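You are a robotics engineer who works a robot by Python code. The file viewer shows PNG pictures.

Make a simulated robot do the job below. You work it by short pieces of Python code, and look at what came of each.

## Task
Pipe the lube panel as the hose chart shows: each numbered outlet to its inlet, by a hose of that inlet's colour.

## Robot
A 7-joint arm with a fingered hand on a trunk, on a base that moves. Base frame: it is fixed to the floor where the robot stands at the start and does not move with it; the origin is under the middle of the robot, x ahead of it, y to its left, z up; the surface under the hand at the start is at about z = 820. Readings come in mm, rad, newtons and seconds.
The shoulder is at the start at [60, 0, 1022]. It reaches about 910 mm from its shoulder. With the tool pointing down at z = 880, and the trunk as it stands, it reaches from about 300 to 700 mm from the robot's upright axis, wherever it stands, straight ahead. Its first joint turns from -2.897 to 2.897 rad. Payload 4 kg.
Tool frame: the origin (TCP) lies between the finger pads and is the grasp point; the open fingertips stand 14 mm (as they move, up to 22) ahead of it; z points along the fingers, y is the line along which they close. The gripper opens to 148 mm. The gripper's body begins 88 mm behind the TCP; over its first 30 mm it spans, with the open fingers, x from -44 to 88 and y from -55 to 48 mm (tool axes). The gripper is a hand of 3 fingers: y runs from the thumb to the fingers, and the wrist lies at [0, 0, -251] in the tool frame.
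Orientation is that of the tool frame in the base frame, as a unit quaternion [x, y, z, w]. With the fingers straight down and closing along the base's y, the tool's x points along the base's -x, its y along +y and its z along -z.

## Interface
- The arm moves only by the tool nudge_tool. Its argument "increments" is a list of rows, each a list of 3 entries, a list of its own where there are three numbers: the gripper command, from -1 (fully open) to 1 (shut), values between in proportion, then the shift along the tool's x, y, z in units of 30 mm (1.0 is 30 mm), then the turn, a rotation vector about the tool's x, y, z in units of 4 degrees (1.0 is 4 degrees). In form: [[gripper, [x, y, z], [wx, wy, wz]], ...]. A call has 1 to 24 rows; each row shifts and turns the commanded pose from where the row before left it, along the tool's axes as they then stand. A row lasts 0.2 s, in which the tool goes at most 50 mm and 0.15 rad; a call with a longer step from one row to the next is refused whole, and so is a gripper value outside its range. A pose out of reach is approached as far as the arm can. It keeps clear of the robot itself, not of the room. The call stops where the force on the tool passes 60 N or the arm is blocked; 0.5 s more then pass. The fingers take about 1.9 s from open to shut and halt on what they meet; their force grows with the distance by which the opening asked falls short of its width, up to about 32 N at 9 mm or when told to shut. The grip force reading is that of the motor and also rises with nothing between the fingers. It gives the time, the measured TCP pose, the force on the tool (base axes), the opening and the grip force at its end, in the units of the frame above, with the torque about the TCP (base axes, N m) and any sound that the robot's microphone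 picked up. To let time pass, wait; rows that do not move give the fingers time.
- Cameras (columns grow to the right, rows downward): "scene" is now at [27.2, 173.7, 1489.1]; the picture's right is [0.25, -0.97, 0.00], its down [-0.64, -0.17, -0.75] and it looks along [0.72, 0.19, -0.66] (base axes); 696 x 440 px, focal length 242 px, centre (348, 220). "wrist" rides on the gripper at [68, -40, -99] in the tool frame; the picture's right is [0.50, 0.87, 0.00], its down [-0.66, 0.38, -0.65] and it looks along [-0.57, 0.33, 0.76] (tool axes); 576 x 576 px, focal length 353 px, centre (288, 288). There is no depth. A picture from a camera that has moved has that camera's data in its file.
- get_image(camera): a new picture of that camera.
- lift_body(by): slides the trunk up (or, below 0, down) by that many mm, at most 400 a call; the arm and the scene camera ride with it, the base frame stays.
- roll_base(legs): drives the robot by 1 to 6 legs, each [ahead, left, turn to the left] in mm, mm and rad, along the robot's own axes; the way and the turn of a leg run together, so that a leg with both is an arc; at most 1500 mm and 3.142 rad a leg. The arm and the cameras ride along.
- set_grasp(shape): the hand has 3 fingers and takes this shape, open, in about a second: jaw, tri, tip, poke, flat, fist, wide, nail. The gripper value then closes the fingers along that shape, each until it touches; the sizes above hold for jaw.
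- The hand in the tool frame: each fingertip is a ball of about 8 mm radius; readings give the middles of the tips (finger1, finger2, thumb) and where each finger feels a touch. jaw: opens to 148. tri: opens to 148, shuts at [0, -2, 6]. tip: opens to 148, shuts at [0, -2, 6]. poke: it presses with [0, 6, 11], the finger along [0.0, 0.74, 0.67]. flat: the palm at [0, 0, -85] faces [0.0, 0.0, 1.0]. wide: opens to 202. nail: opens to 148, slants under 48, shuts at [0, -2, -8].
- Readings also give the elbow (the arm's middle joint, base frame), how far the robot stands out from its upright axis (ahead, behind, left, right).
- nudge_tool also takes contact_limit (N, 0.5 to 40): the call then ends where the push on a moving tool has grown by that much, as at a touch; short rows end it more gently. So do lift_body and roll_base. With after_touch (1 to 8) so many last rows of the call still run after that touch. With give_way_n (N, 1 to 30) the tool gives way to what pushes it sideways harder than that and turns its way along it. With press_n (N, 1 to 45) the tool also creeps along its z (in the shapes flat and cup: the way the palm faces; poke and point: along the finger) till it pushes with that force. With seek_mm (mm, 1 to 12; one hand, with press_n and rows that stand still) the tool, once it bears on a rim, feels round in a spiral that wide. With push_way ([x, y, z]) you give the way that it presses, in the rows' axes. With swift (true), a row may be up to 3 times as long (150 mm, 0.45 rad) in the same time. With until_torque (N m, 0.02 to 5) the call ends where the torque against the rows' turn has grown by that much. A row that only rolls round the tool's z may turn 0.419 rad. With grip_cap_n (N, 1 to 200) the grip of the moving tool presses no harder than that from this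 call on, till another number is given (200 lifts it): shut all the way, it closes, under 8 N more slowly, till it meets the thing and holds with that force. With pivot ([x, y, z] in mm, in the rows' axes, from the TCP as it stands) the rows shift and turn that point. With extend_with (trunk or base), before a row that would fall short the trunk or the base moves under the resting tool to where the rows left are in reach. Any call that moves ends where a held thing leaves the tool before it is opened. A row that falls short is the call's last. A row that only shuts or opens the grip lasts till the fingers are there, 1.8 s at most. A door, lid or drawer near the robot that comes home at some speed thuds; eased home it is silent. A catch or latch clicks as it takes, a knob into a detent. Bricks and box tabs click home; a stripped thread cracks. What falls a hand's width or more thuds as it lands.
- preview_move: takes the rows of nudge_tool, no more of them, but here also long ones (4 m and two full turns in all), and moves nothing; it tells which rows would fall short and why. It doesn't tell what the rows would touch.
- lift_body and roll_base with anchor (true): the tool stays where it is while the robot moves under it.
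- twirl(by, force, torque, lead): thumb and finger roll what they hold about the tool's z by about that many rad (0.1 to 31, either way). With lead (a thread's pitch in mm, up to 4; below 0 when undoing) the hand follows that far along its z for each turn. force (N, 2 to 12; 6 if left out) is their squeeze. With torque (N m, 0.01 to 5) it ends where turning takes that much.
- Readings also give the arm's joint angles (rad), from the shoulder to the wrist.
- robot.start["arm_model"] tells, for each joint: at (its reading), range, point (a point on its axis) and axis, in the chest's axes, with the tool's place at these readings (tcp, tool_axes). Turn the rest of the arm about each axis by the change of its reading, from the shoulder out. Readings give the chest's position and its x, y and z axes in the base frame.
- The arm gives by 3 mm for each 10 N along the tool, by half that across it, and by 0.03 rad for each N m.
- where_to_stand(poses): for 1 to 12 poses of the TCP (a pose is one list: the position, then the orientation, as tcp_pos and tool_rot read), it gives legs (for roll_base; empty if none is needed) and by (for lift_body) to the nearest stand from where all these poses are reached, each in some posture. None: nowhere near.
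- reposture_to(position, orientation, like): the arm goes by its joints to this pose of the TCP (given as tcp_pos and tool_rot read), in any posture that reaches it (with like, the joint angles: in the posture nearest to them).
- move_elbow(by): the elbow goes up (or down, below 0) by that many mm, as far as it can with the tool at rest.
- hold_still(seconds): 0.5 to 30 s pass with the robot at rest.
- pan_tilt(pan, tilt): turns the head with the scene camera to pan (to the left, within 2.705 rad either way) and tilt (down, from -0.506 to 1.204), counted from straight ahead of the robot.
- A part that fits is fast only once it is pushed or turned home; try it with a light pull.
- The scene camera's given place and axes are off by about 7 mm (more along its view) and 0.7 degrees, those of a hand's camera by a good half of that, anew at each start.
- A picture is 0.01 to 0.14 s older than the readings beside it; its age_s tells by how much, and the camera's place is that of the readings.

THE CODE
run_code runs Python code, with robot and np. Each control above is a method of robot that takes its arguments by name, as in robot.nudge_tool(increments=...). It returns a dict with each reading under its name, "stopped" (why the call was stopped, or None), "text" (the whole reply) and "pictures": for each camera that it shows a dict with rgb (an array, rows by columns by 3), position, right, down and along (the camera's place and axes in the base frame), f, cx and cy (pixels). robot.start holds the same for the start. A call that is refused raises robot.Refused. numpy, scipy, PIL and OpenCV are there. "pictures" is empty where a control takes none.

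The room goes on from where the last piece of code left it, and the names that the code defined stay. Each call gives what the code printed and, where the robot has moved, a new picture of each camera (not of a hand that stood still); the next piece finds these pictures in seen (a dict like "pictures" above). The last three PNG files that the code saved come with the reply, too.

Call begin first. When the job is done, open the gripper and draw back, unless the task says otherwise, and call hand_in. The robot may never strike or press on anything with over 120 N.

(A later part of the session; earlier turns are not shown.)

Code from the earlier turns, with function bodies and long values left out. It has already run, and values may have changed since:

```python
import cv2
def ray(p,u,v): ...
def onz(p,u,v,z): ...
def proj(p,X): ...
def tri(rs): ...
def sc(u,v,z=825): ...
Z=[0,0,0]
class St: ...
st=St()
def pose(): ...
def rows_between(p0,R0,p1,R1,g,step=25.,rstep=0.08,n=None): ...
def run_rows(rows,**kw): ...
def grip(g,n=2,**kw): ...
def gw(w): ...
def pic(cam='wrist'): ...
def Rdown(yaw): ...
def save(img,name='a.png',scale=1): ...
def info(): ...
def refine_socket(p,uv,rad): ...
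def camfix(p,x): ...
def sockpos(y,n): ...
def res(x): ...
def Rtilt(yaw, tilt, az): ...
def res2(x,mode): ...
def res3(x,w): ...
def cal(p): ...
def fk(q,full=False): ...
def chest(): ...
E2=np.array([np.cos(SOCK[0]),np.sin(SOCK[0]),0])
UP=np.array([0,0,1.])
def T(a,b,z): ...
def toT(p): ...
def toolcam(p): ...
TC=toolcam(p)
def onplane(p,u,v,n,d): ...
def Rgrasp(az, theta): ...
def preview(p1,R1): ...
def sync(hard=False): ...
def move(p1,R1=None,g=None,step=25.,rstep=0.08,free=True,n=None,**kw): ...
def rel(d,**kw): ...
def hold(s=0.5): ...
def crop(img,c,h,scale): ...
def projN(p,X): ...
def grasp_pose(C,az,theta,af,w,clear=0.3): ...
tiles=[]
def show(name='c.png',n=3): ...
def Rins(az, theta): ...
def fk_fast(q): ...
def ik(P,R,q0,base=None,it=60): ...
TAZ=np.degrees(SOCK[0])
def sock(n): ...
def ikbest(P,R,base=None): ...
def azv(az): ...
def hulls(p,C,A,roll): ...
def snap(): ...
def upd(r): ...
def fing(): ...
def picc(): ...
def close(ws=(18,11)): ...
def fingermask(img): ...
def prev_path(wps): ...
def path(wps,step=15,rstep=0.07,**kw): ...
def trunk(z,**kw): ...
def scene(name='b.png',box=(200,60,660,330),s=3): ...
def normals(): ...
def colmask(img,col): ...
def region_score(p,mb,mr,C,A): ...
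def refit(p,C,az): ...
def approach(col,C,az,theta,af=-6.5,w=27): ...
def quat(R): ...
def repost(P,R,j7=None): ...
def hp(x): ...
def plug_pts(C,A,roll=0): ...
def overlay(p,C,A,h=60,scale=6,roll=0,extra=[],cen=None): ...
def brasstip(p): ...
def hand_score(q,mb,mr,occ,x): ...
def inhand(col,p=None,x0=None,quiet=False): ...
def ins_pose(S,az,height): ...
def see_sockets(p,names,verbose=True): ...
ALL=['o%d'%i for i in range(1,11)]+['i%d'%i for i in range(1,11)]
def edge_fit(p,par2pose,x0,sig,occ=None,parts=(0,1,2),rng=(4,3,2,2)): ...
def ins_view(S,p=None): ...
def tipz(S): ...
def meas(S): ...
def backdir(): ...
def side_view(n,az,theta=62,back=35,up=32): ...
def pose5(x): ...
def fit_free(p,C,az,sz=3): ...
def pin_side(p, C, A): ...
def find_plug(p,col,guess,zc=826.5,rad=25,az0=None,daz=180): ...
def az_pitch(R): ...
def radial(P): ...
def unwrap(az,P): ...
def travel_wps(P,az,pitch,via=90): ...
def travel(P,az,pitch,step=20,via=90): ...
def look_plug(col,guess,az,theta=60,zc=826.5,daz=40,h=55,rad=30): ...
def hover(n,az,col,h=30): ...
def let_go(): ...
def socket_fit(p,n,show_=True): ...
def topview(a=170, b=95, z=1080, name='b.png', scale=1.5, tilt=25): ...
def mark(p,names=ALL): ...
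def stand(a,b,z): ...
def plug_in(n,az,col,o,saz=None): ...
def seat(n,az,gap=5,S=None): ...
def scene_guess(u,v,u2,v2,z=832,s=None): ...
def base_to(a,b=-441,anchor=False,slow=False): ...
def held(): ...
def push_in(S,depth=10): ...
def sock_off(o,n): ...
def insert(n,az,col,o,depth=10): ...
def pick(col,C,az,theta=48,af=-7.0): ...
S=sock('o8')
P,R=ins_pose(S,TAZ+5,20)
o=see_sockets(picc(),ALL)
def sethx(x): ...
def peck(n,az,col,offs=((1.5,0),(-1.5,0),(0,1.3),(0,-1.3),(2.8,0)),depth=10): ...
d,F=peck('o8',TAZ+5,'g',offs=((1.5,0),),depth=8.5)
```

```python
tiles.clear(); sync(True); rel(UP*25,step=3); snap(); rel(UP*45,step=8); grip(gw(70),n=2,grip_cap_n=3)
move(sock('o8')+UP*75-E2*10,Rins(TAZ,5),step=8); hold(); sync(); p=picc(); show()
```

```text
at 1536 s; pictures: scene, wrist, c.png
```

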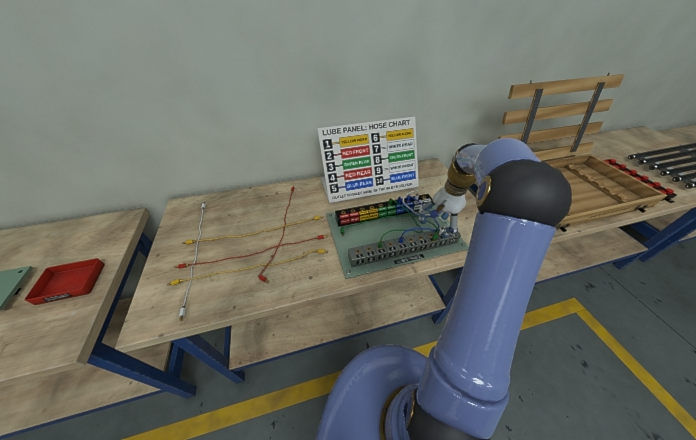

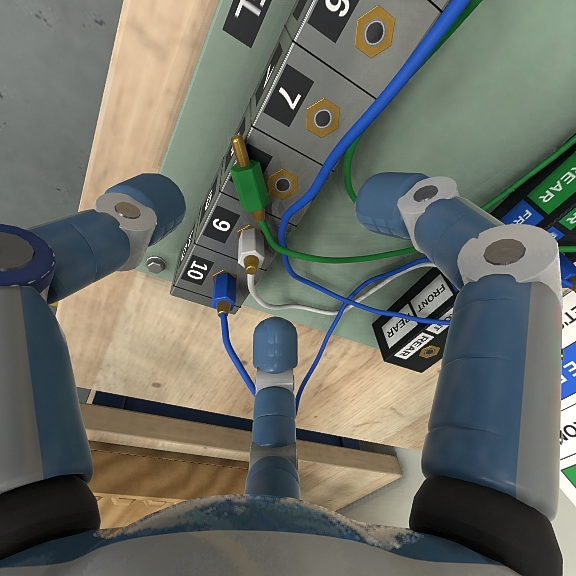

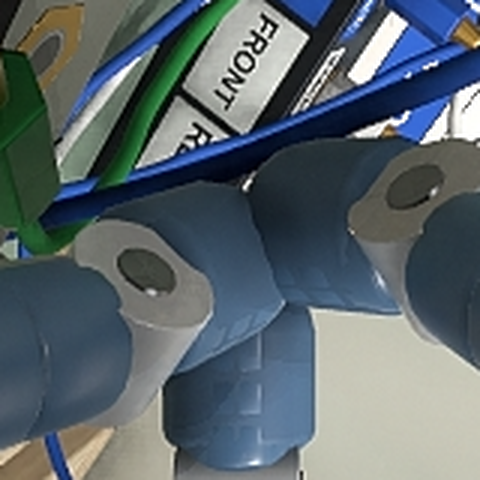

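```python
tiles.clear(); C,az=find_plug(p,'g',onz(p,250,186,875.3),zc=875.3,rad=20); x=fit_free(p,C,az); show()
print('block front edge',toT(onz(p,252,120,868.8)),toT(onz(p,176,283,868.8)),'back',toT(onz(p,400,80,868.8)))
def hand_caps(P,R,r):
    caps=[]
    for an in (30,150,270):
        u=azv(an); pts=[u*r+UP*6,u*(r+13)-UP*11.5,u*(42+0.4*r)-UP*40,u*40-UP*85]
        for a,b,rad in zip(pts[:-1],pts[1:],(9,9,11)): caps.append((P+R@a,P+R@b,rad))
    caps.append((P+R@[0,0,-125.],P+R@[0,0,-135.],50)); caps.append((P+R@[68,-40,-105.],P+R@[75,-44,-125.],20))
    return caps
def clearance(P,R,r,names):
    out={}
    for n in names:
        pts=sock(n)+np.outer(np.arange(0,31,3),UP); rad=np.where(np.arange(0,31,3)<22,7.5,4); m=99
        for a,b,rr in hand_caps(P,R,r):
            t=np.clip((pts-a)@(b-a)/((b-a)@(b-a)),0,1); m=min(m,(np.linalg.norm(pts-a-np.outer(t,b-a),axis=1)-rr-rad).min())
        out[n]=round(float(m),1)
    return out
for th in (44,48,55):
    P,R=grasp_pose(C,az,th,-7,24); print(th,clearance(P,R,20,['o9','o10','o5']),ikbest(P,R,stand(100,-441,1120)))
```

```text
plug g T [272.02 -16.9  875.3 ] az 146.4 score 0.85 pin 1.00/-0.07 edge 0.30 n 126
free fit [ 535.82 -342.65  874.28  146.7     0.04    0.06] pitch 2.1 0.25 129
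block front edge [244.71 -29.55 868.8 ] [358.23 -28.25 868.8 ] back [197.89  20.62 868.8 ]
44 {'o9': 6.3, 'o10': -2.2, 'o5': 96.9} (array([0.4 , 1.06, 0.22, 1.28, 0.07, 1.58, 0.34]), 0, 0.43)
48 {'o9': 6.5, 'o10': 0.9, 'o5': 96.0} (array([0.4 , 1.  , 0.22, 1.36, 0.06, 1.49, 0.34]), 0, 0.52)
55 {'o9': 7.1, 'o10': 6.2, 'o5': 94.6} (array([0.4 , 0.91, 0.22, 1.49, 0.04, 1.33, 0.35]), 0, 0.67)
at 1536 s; pictures: c.png
```

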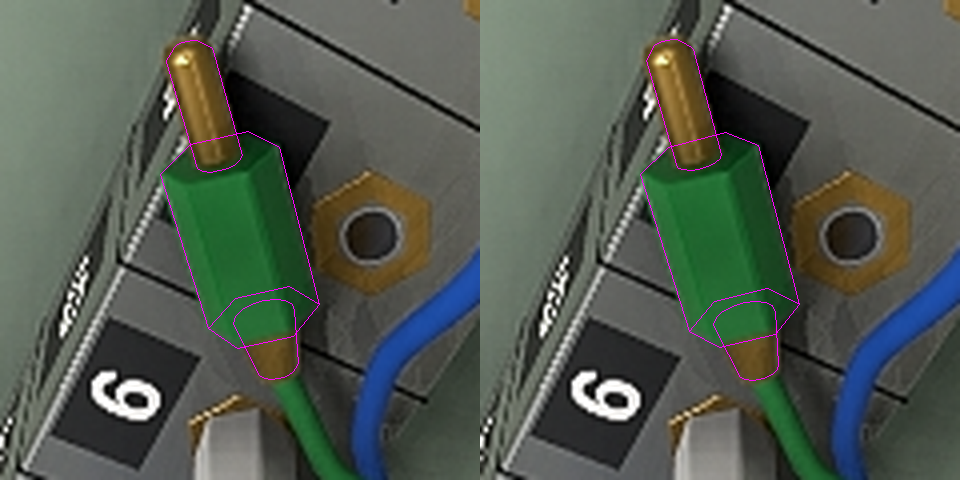

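```python
tiles.clear(); rel(UP*70,step=10); trunk(1110); base_to(60,-441,anchor=True)
C0=C.copy(); C0[2]=875.3
travel(C0+UP*90-azv(az)*8,az,65); grip(gw(50),n=1); hold(); sync()
C,az=find_plug(picc(),'g',C0,zc=875.3,rad=15,az0=az,daz=24)
P,R=grasp_pose(C,az,52,-7,27); grip(gw(27),n=1,grip_cap_n=3); move(P+UP*22,R,step=5,contact_limit=3); fing(); hold(); snap(); show()
```

```text
base [  60.79 -443.43] 0.0 tcp [ 264.38   -9.03 1072.5 ] q [0.302, 0.175, 0.087, 1.859, 0.031, 1.033, -0.496]
at [278.18 -11.58 965.3 ] q [0.283, 0.672, -0.024, 1.511, 0.138, 1.382, 0.229] w 69.8 F 0.1 ft [0.5, 0.2, 0.1]
plug g T [270.87 -17.13 875.3 ] az 146.9 score 0.43 pin 0.67/0.00 edge 0.31 n 90
  w 25.3 F 0.2 [[18.9, 10.8, 6.2], [-18.3, 10.0, 5.6], [0.4, -21.0, 6.2]] touch None ft [0.0, -0.7, -0.3] [539.0, -342.3, 910.5]
at 1553 s; pictures: scene, wrist, c.png
```

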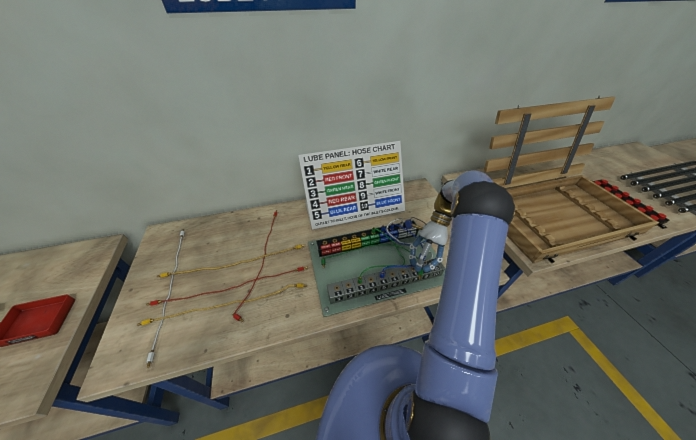

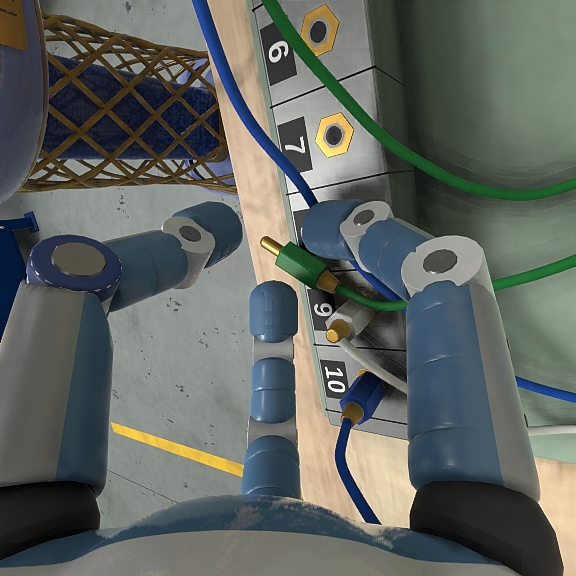

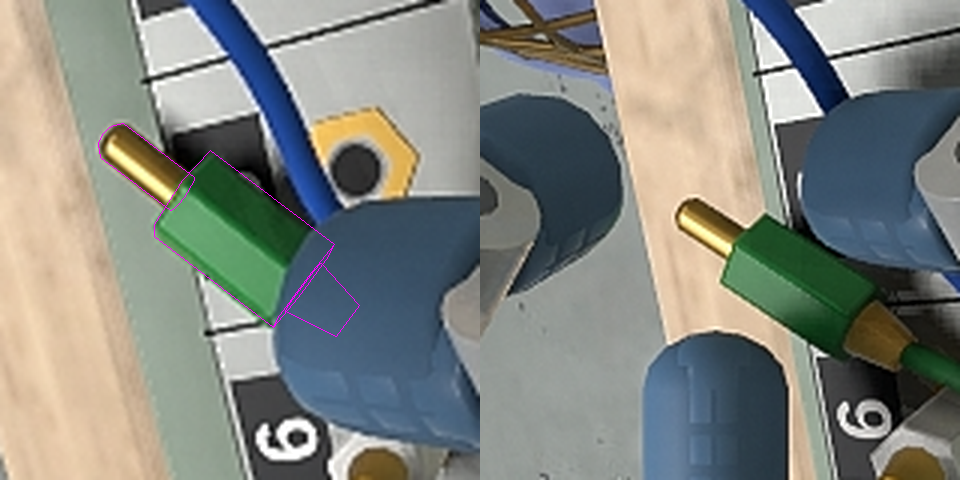

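```python
tiles.clear(); p=picc(); print(proj(p,C)); C1,az1=find_plug(p,'g',onz(p,301,264,875.3),zc=875.3,rad=15,az0=az,daz=32); x=fit_free(p,C1,az1); print(toT(x[:3])); show()
```

```text
[311.22 244.96]
plug g T [280.28 -23.23 875.3 ] az 160.5 score 0.64 pin 0.60/0.00 edge 0.29 n 138
free fit [ 530.73 -352.55  873.82  159.27   -0.03   -0.01] pitch -1.8 0.2 118
[280.65 -24.22 873.82]
at 1553 s; pictures: c.png
```

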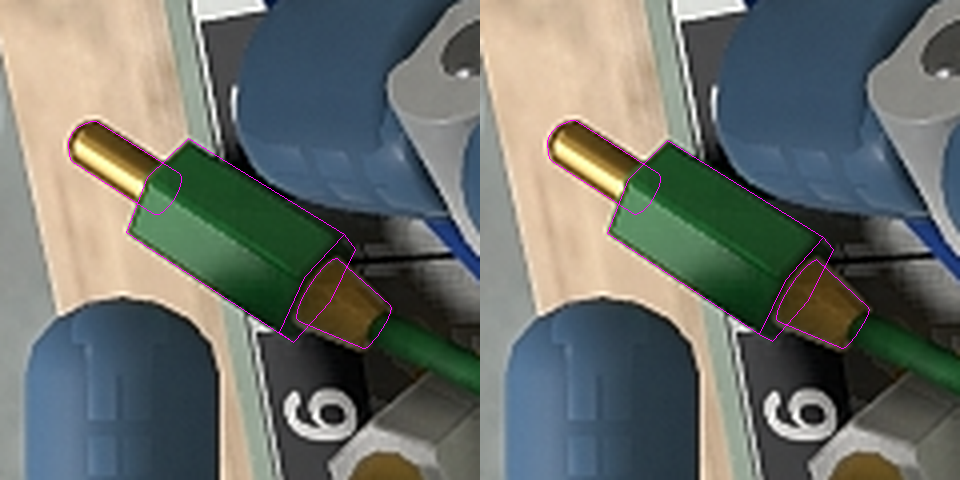

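```python
tiles.clear(); C,az=C1,az1
for hgt in (16,7):
    P,R=grasp_pose(C,az,52,-7,27); print(clearance(P,R,21.5,['o9','o10']))
    move(P+UP*hgt,R,step=3,rstep=0.03,contact_limit=3); hold(); sync(); p=picc()
    C,az=find_plug(p,'g',C,zc=875.3,rad=15,az0=az,daz=24); x=fit_free(p,C,az); tiles.pop(-2)
fing(); show()
```

```text
{'o9': 7.7, 'o10': -4.3}
plug g T [280.08 -23.63 875.3 ] az 159.2 score 0.46 pin 0.60/0.00 edge 0.17 n 123
free fit [ 530.05 -352.64  873.25  158.6    -0.02    0.02] pitch -1.2 0.21 116
{'o9': 8.7, 'o10': -2.8}
plug g T [281.21 -24.65 875.3 ] az 161.8 score 0.66 pin 0.60/0.00 edge 0.23 n 155
free fit [ 530.07 -353.63  874.35  160.64   -0.04    0.03] pitch -2.2 0.2 132
  w 25.6 F 0.0 [[18.9, 10.8, 6.2], [-17.7, 10.9, 5.6], [0.4, -21.0, 6.2]] touch None ft [-0.8, -0.1, 0.2] [533.9, -352.7, 895.5]
at 1558 s; pictures: scene, wrist, c.png
```

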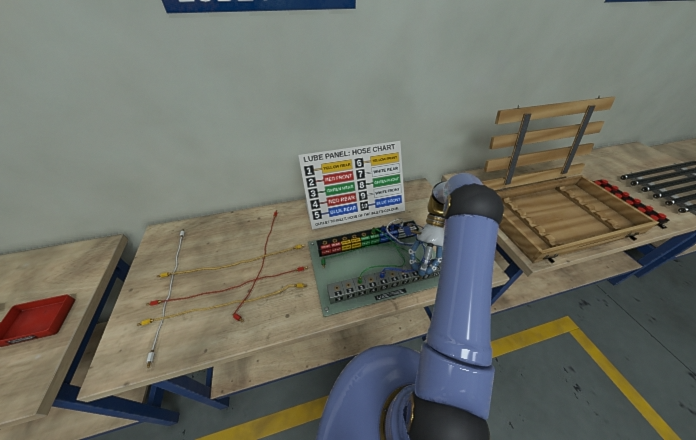

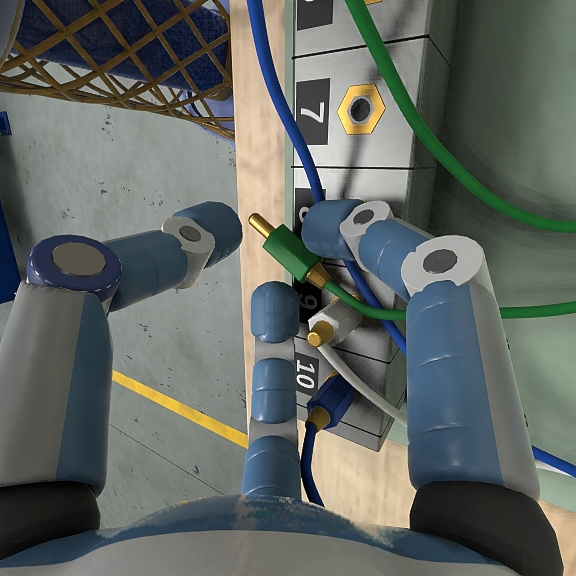

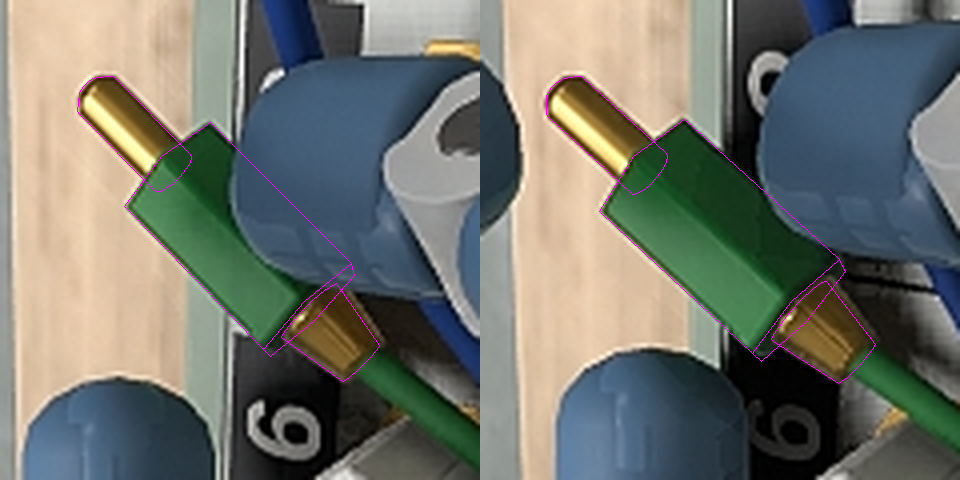

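```python
print(C, az, toT(C))
print(st.cp, st.r['tcp_pos'], st.r['opening'] if 'opening' in st.r else st.r.keys())
from PIL import Image
p=robot.get_image(camera='wrist')['pictures']['wrist']; Image.fromarray(p['rgb']).resize((1152,1152)).save('w.png')
p=robot.get_image(camera='scene')['pictures']['scene']; Image.fromarray(p['rgb']).resize((1392,880)).save('s.png')
```

```text
[ 530.46 -353.21  875.3 ] 161.80318237016868 [281.21 -24.65 875.3 ]
[ 534.38 -353.    895.56] [533.9, -352.7, 895.5] dict_keys(['stopped', 'text', 'time', 'tcp_pos', 'tool_rot', 'ft_force', 'mean force', 'moment', 'grip_width', 'finger_force', 'shape', 'fingertips', 'joint angles', 'elbow', 'trunk travel left (down, up)', 'robot x, y, heading', 'stands out', 'chest position', 'chest axes', 'head pan, tilt', 'pictures'])
at 1558 s; pictures: w.png, s.png
```

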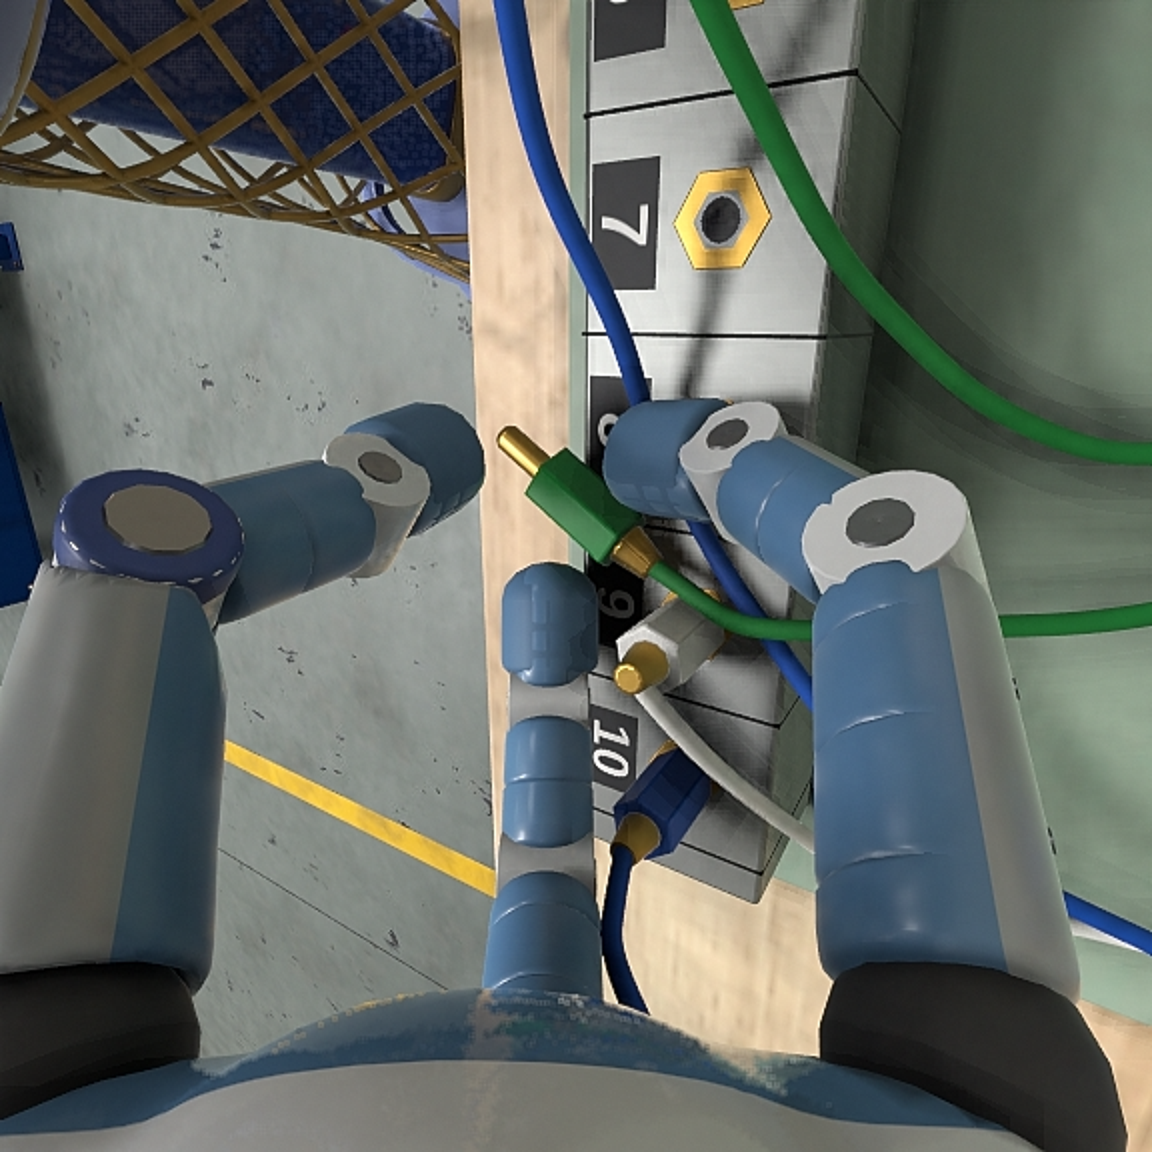

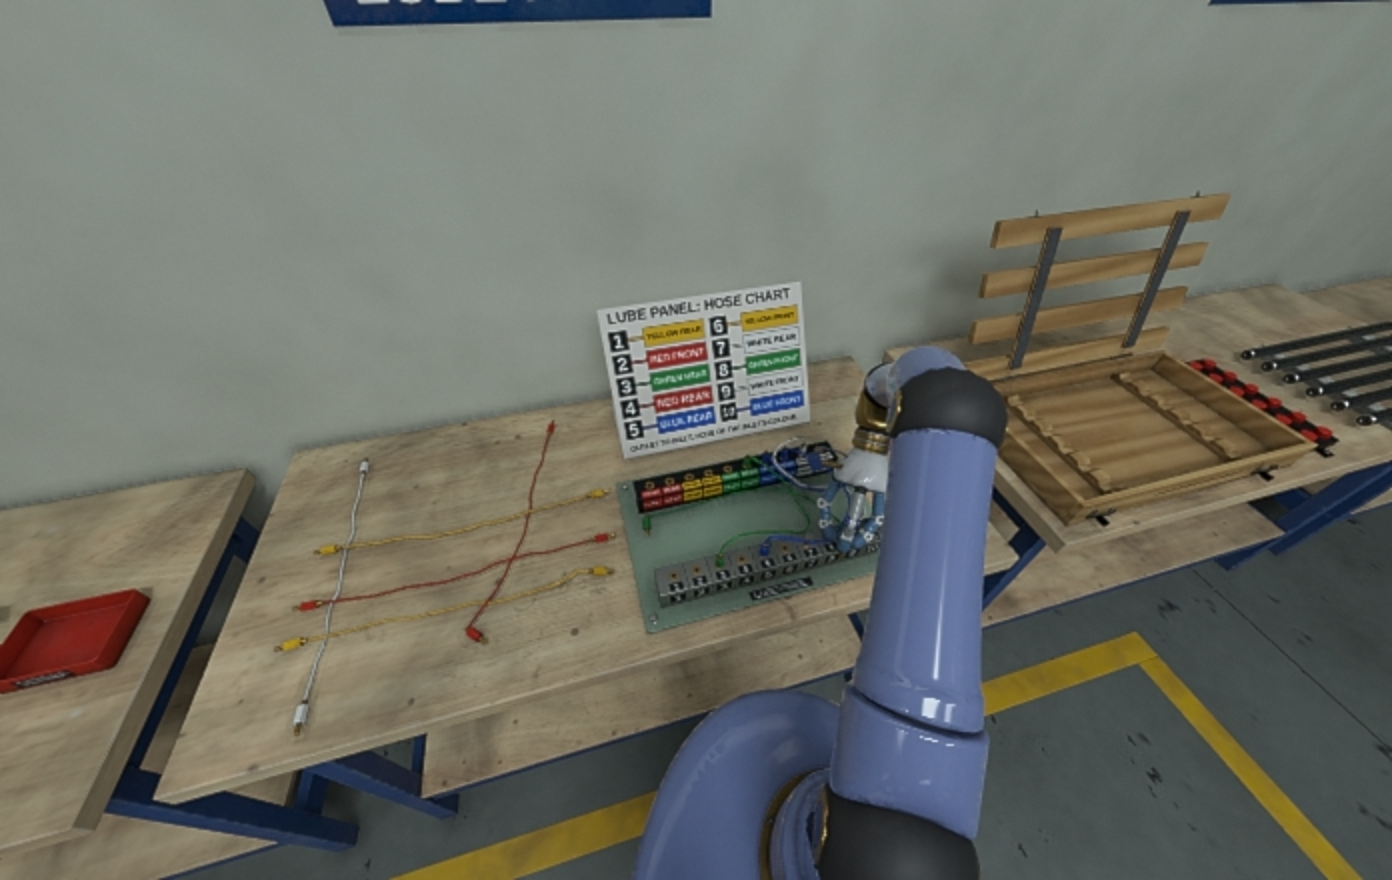

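```python
tiles.clear()
P,R=grasp_pose(C,az,52,-7,20)
move(P+UP*6,R,step=4,free=False); grip(gw(21))
r=move(P-UP*2,step=1,contact_limit=2.5,free=False); print('  contact dz %.1f'%(st.cp[2]-P[2]),r.get('touch'),r['stopped']); hold(); fing()
p=pic(); save(p['rgb'][130:450,130:450],'w.png',4)
```

```text
STOPPED: stopped in row 4: the force on the tool changed by as much as was asked; the commanded pose now lies on the ro
  contact dz 5.8 None stopped in row 4: the force on the tool changed by as much as was asked; the commanded pose now lies on the row's line, as far along as the tool got
  w 20.4 F 0.1 [[15.4, 8.8, 6.3], [-15.5, 8.9, 6.0], [-0.5, -19.0, 6.4]] touch None ft [-0.9, -0.3, 2.2] [534.3, -354.0, 893.3]
at 1561 s; pictures: scene, wrist, w.png
```

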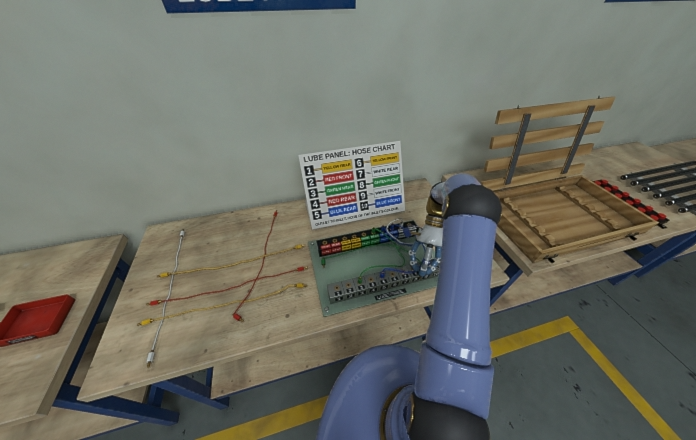

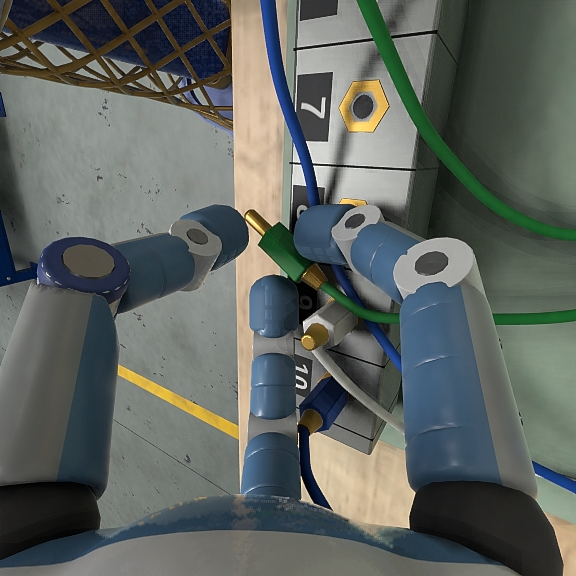

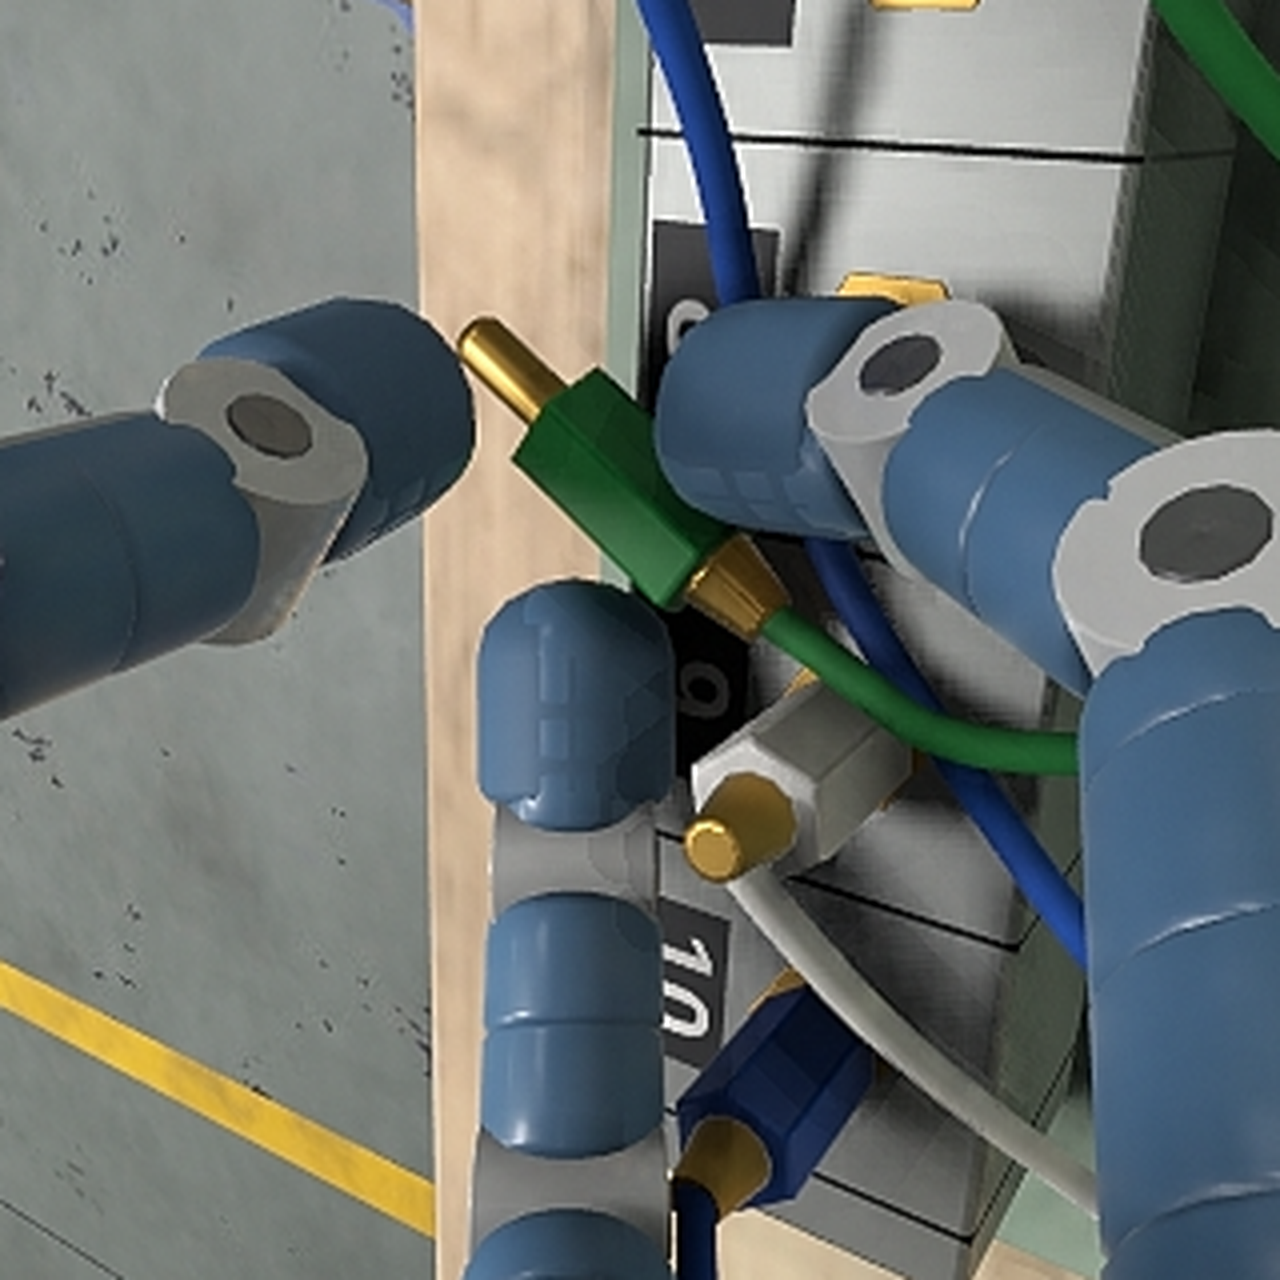

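```python
def wrench(n=5):
    Fs=[];Ms=[]
    for k in range(n):
        r=hold(0.5); Fs.append(r['mean force']); Ms.append(r['moment'])
    return np.mean(Fs,0),np.mean(Ms,0)
F1,M1=wrench(); print(F1,M1, st.r.get('touch'))
z1=st.cp.copy(); move(st.cp+UP*4,step=2,free=False)
F0,M0=wrench(); print(F0,M0)
dF=F1-F0; dM=(M1-M0)*1000; print(dF,dM,'line point',np.cross(dF,dM)/(dF@dF))
for nm,pt in (('f1',st.cR@np.array([15.4,8.8,6])),('f2',st.cR@np.array([-15.4,8.8,6])),('o10',sock('o10')+UP*30-z1),('o9',sock('o9')+UP*30-z1)): print(nm,pt)
```

```text
[-0.4   0.08  2.23] [-0.03 -0.06 -0.03] None
[-0.31  0.03  0.12] [-0.   -0.01 -0.02]
[-0.09  0.05  2.11] [-22. -50.  -4.] line point [ 23.62 -10.49   1.26]
f1 [  7.97  13.6  -10.11]
f2 [ -1.78 -15.62 -10.17]
o10 [ 36.22 -51.06   5.54]
o9 [ 26.02 -14.45   5.54]
at 1567 s; pictures: scene, wrist
```

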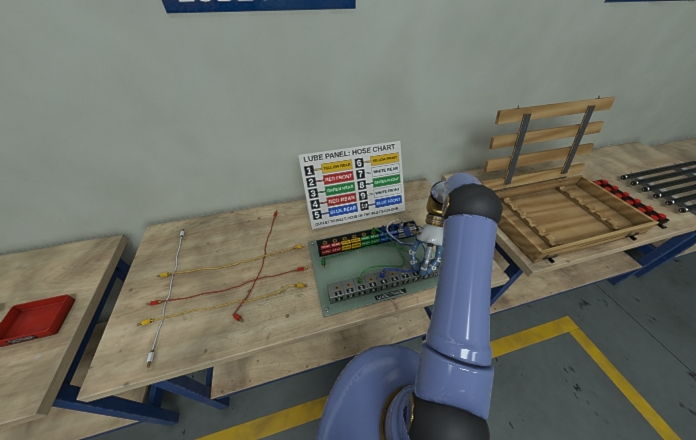

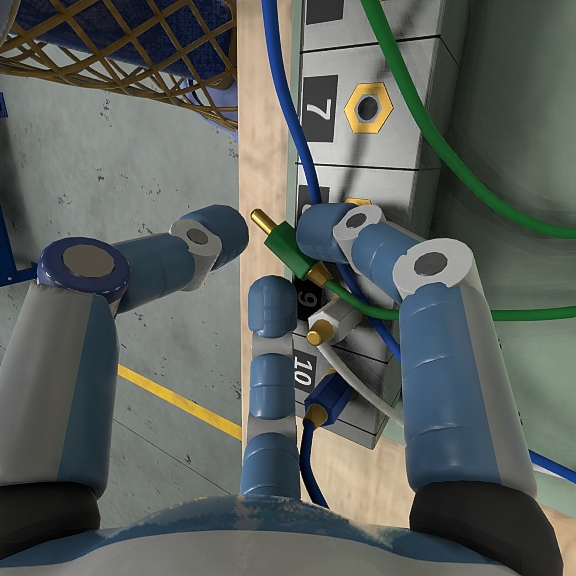

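```python
tiles.clear(); sync(); hold(); sync()
p=picc(); x=fit_free(p,C,az)
for th in (48,52,56):
    for da in (0,-4,-8,-12):
        P,R=grasp_pose(C,az+da,th,-7,20); print(th,da,clearance(P,R,18,['o9','o10']), clearance(P+UP*5.8,R,18,['o9','o10']))
show()
```

```text
free fit [ 530.22 -353.13  876.09  160.67   -0.04    0.02] pitch -2.3 0.21 126
48 0 {'o9': 6.7, 'o10': -7.5} {'o9': 6.7, 'o10': -4.1}
48 -4 {'o9': 8.8, 'o10': -3.5} {'o9': 8.8, 'o10': -0.6}
48 -8 {'o9': 10.8, 'o10': 0.6} {'o9': 10.8, 'o10': 3.3}
48 -12 {'o9': 9.8, 'o10': 4.7} {'o9': 9.8, 'o10': 7.3}
52 0 {'o9': 7.0, 'o10': -4.9} {'o9': 7.0, 'o10': -1.1}
52 -4 {'o9': 9.0, 'o10': -1.1} {'o9': 9.0, 'o10': 2.1}
52 -8 {'o9': 11.0, 'o10': 2.9} {'o9': 11.0, 'o10': 5.7}
52 -12 {'o9': 10.0, 'o10': 6.9} {'o9': 10.0, 'o10': 9.6}
56 0 {'o9': 7.3, 'o10': -2.1} {'o9': 7.3, 'o10': 2.0}
56 -4 {'o9': 9.4, 'o10': 1.5} {'o9': 9.3, 'o10': 4.9}
56 -8 {'o9': 11.3, 'o10': 5.4} {'o9': 11.3, 'o10': 8.3}
56 -12 {'o9': 10.3, 'o10': 9.3} {'o9': 10.3, 'o10': 12.0}
at 1567 s; pictures: scene, wrist, c.png
```

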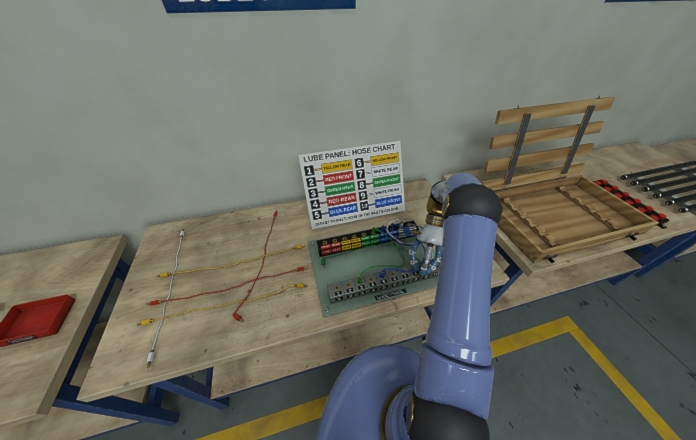

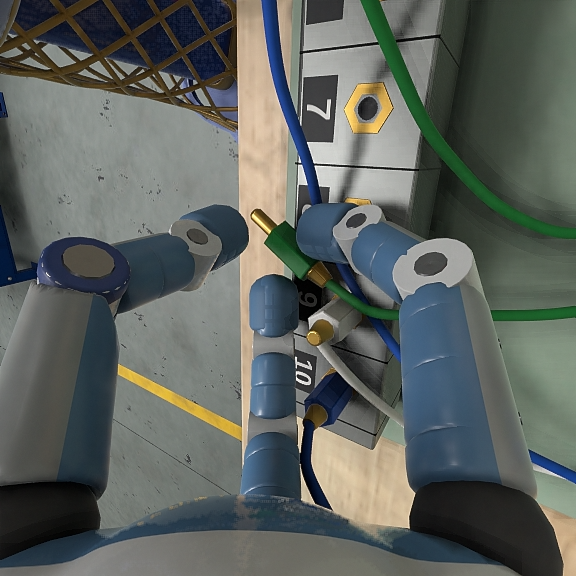

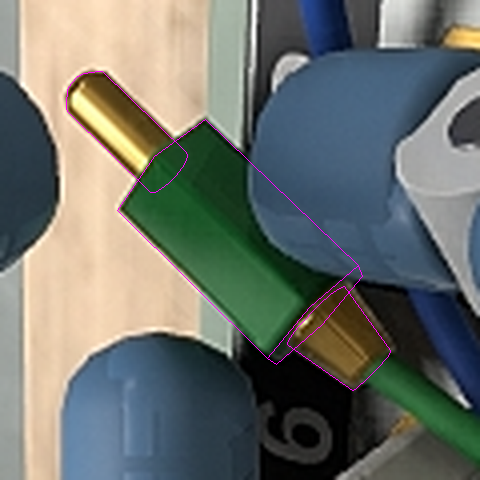

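```python
C=np.array([530.3,-353.15,875.3]); az=161.0
P,R=grasp_pose(C,az-7.5,53,-7,20)
P=P+azv(az+90)*(-0.5)
path([(P+UP*9,R)],step=3,rstep=0.03); hold(); sync(); snap()
r=move(P-UP*2,step=1,contact_limit=2.5,free=False); print('  contact dz %.1f'%(st.cp[2]-P[2]),r.get('touch')); hold(); fing(); print(wrench(3))
p=pic(); save(p['rgb'][130:450,130:450],'w.png',4)
```

```text
at [283.02 -21.71 896.09] q [0.298, 0.944, -0.007, 1.328, 0.094, 1.506, 0.122] w 20.0 F 0.1 ft [0.9, 0.2, 0.5]
STOPPED: stopped in row 7: the force on the tool changed by as much as was asked; the commanded pose now lies on the ro
  contact dz 3.2 None
  w 20.9 F 0.1 [[16.1, 9.1, 4.8], [-15.6, 10.3, 5.8], [-0.5, -19.0, 6.4]] touch None ft [-0.6, 0.2, 2.2] [534.3, -354.4, 890.7]
(array([-0.11,  0.53,  2.88]), array([ 0.08, -0.04, -0.01]))
at 1573 s; pictures: scene, wrist, w.png
```

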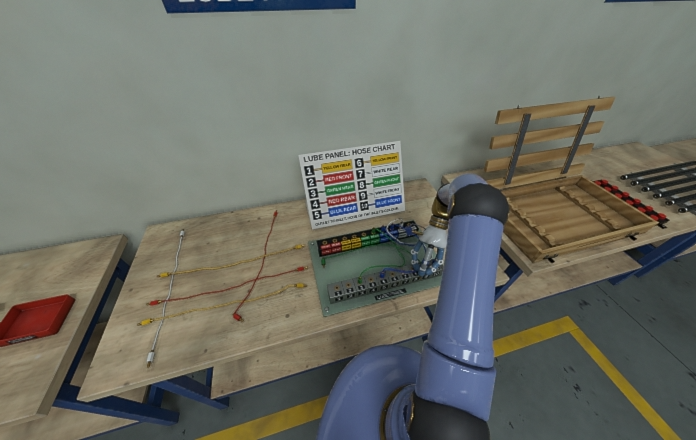

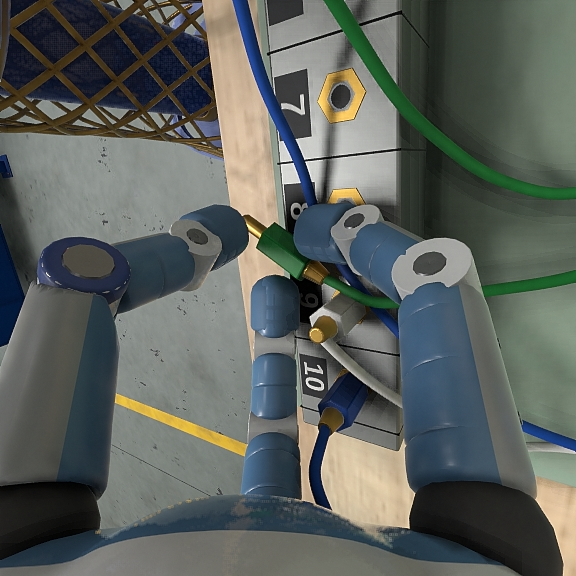

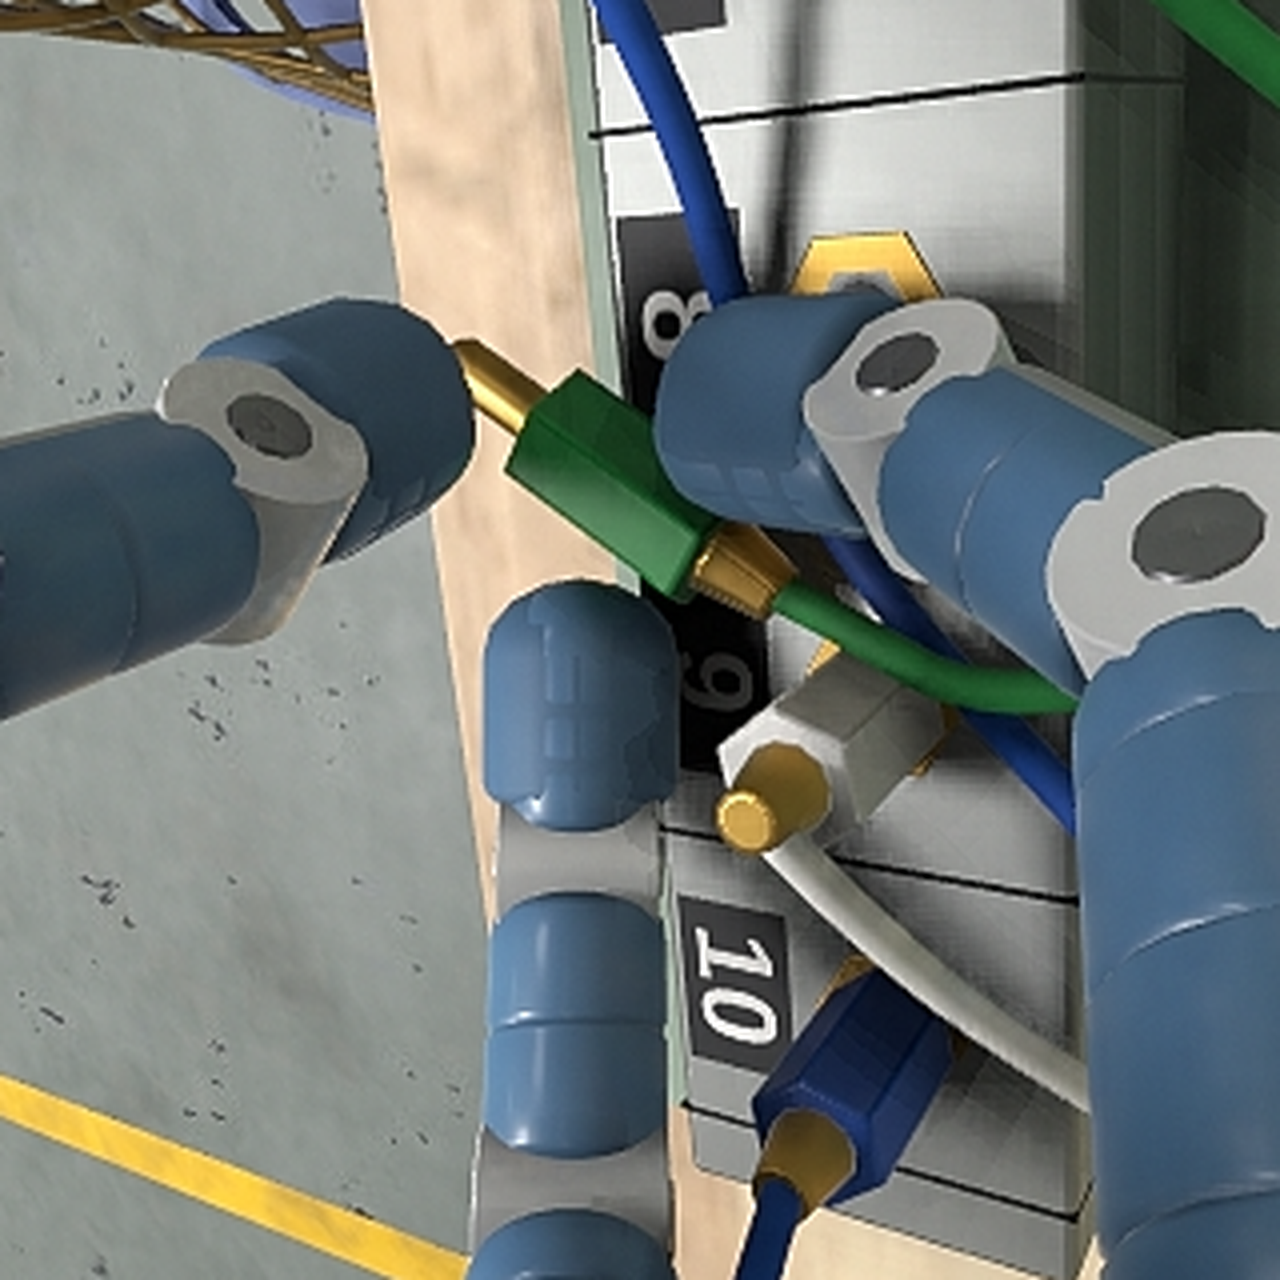

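```python
tiles.clear()
move(st.cp+UP*8,step=2,free=False); grip(gw(24)); hold(); sync()
C,az=refit(picc(),C,az)
P,R=grasp_pose(C,az-7,53,-7,24)
Pf=P+azv(az)*19
path([(Pf+UP*11,R)],step=4,rstep=0.03); hold(); sync(); snap()
r=move(Pf+UP*1.0,step=1.5,contact_limit=2.0,free=False); print('  dz %.1f'%(st.cp[2]-P[2])); hold(); fing(); snap()
if not r['stopped']:
    r=move(P+UP*1.0,step=1.5,contact_limit=2.5,free=False); print('  left',st.cp-P); hold(); fing(); snap()
show()
p=pic(); save(p['rgb'][130:450,130:450],'w.png',4)
```

```text
refit [0.35 0.36 0.  ] daz 0.6 edge 0.19 n 118
at [273.07 -37.29 899.51] q [0.298, 0.894, -0.003, 1.419, 0.089, 1.477, 0.105] w 21.6 F 0.1 ft [-0.1, 0.0, -0.2]
STOPPED: stopped in row 8: the force on the tool changed by as much as was asked; the commanded pose now lies on the ro
  dz 2.7
  w 23.7 F 0.1 [[17.3, 8.5, 4.5], [-16.7, 10.2, 4.9], [-0.5, -19.8, 5.1]] touch [None, [-11.4, 12.7, 7.6], None] ft [-1.2, -0.4, 2.5] [516.2, -348.6, 890.9]
at 1581 s; pictures: scene, wrist, c.png, w.png
```

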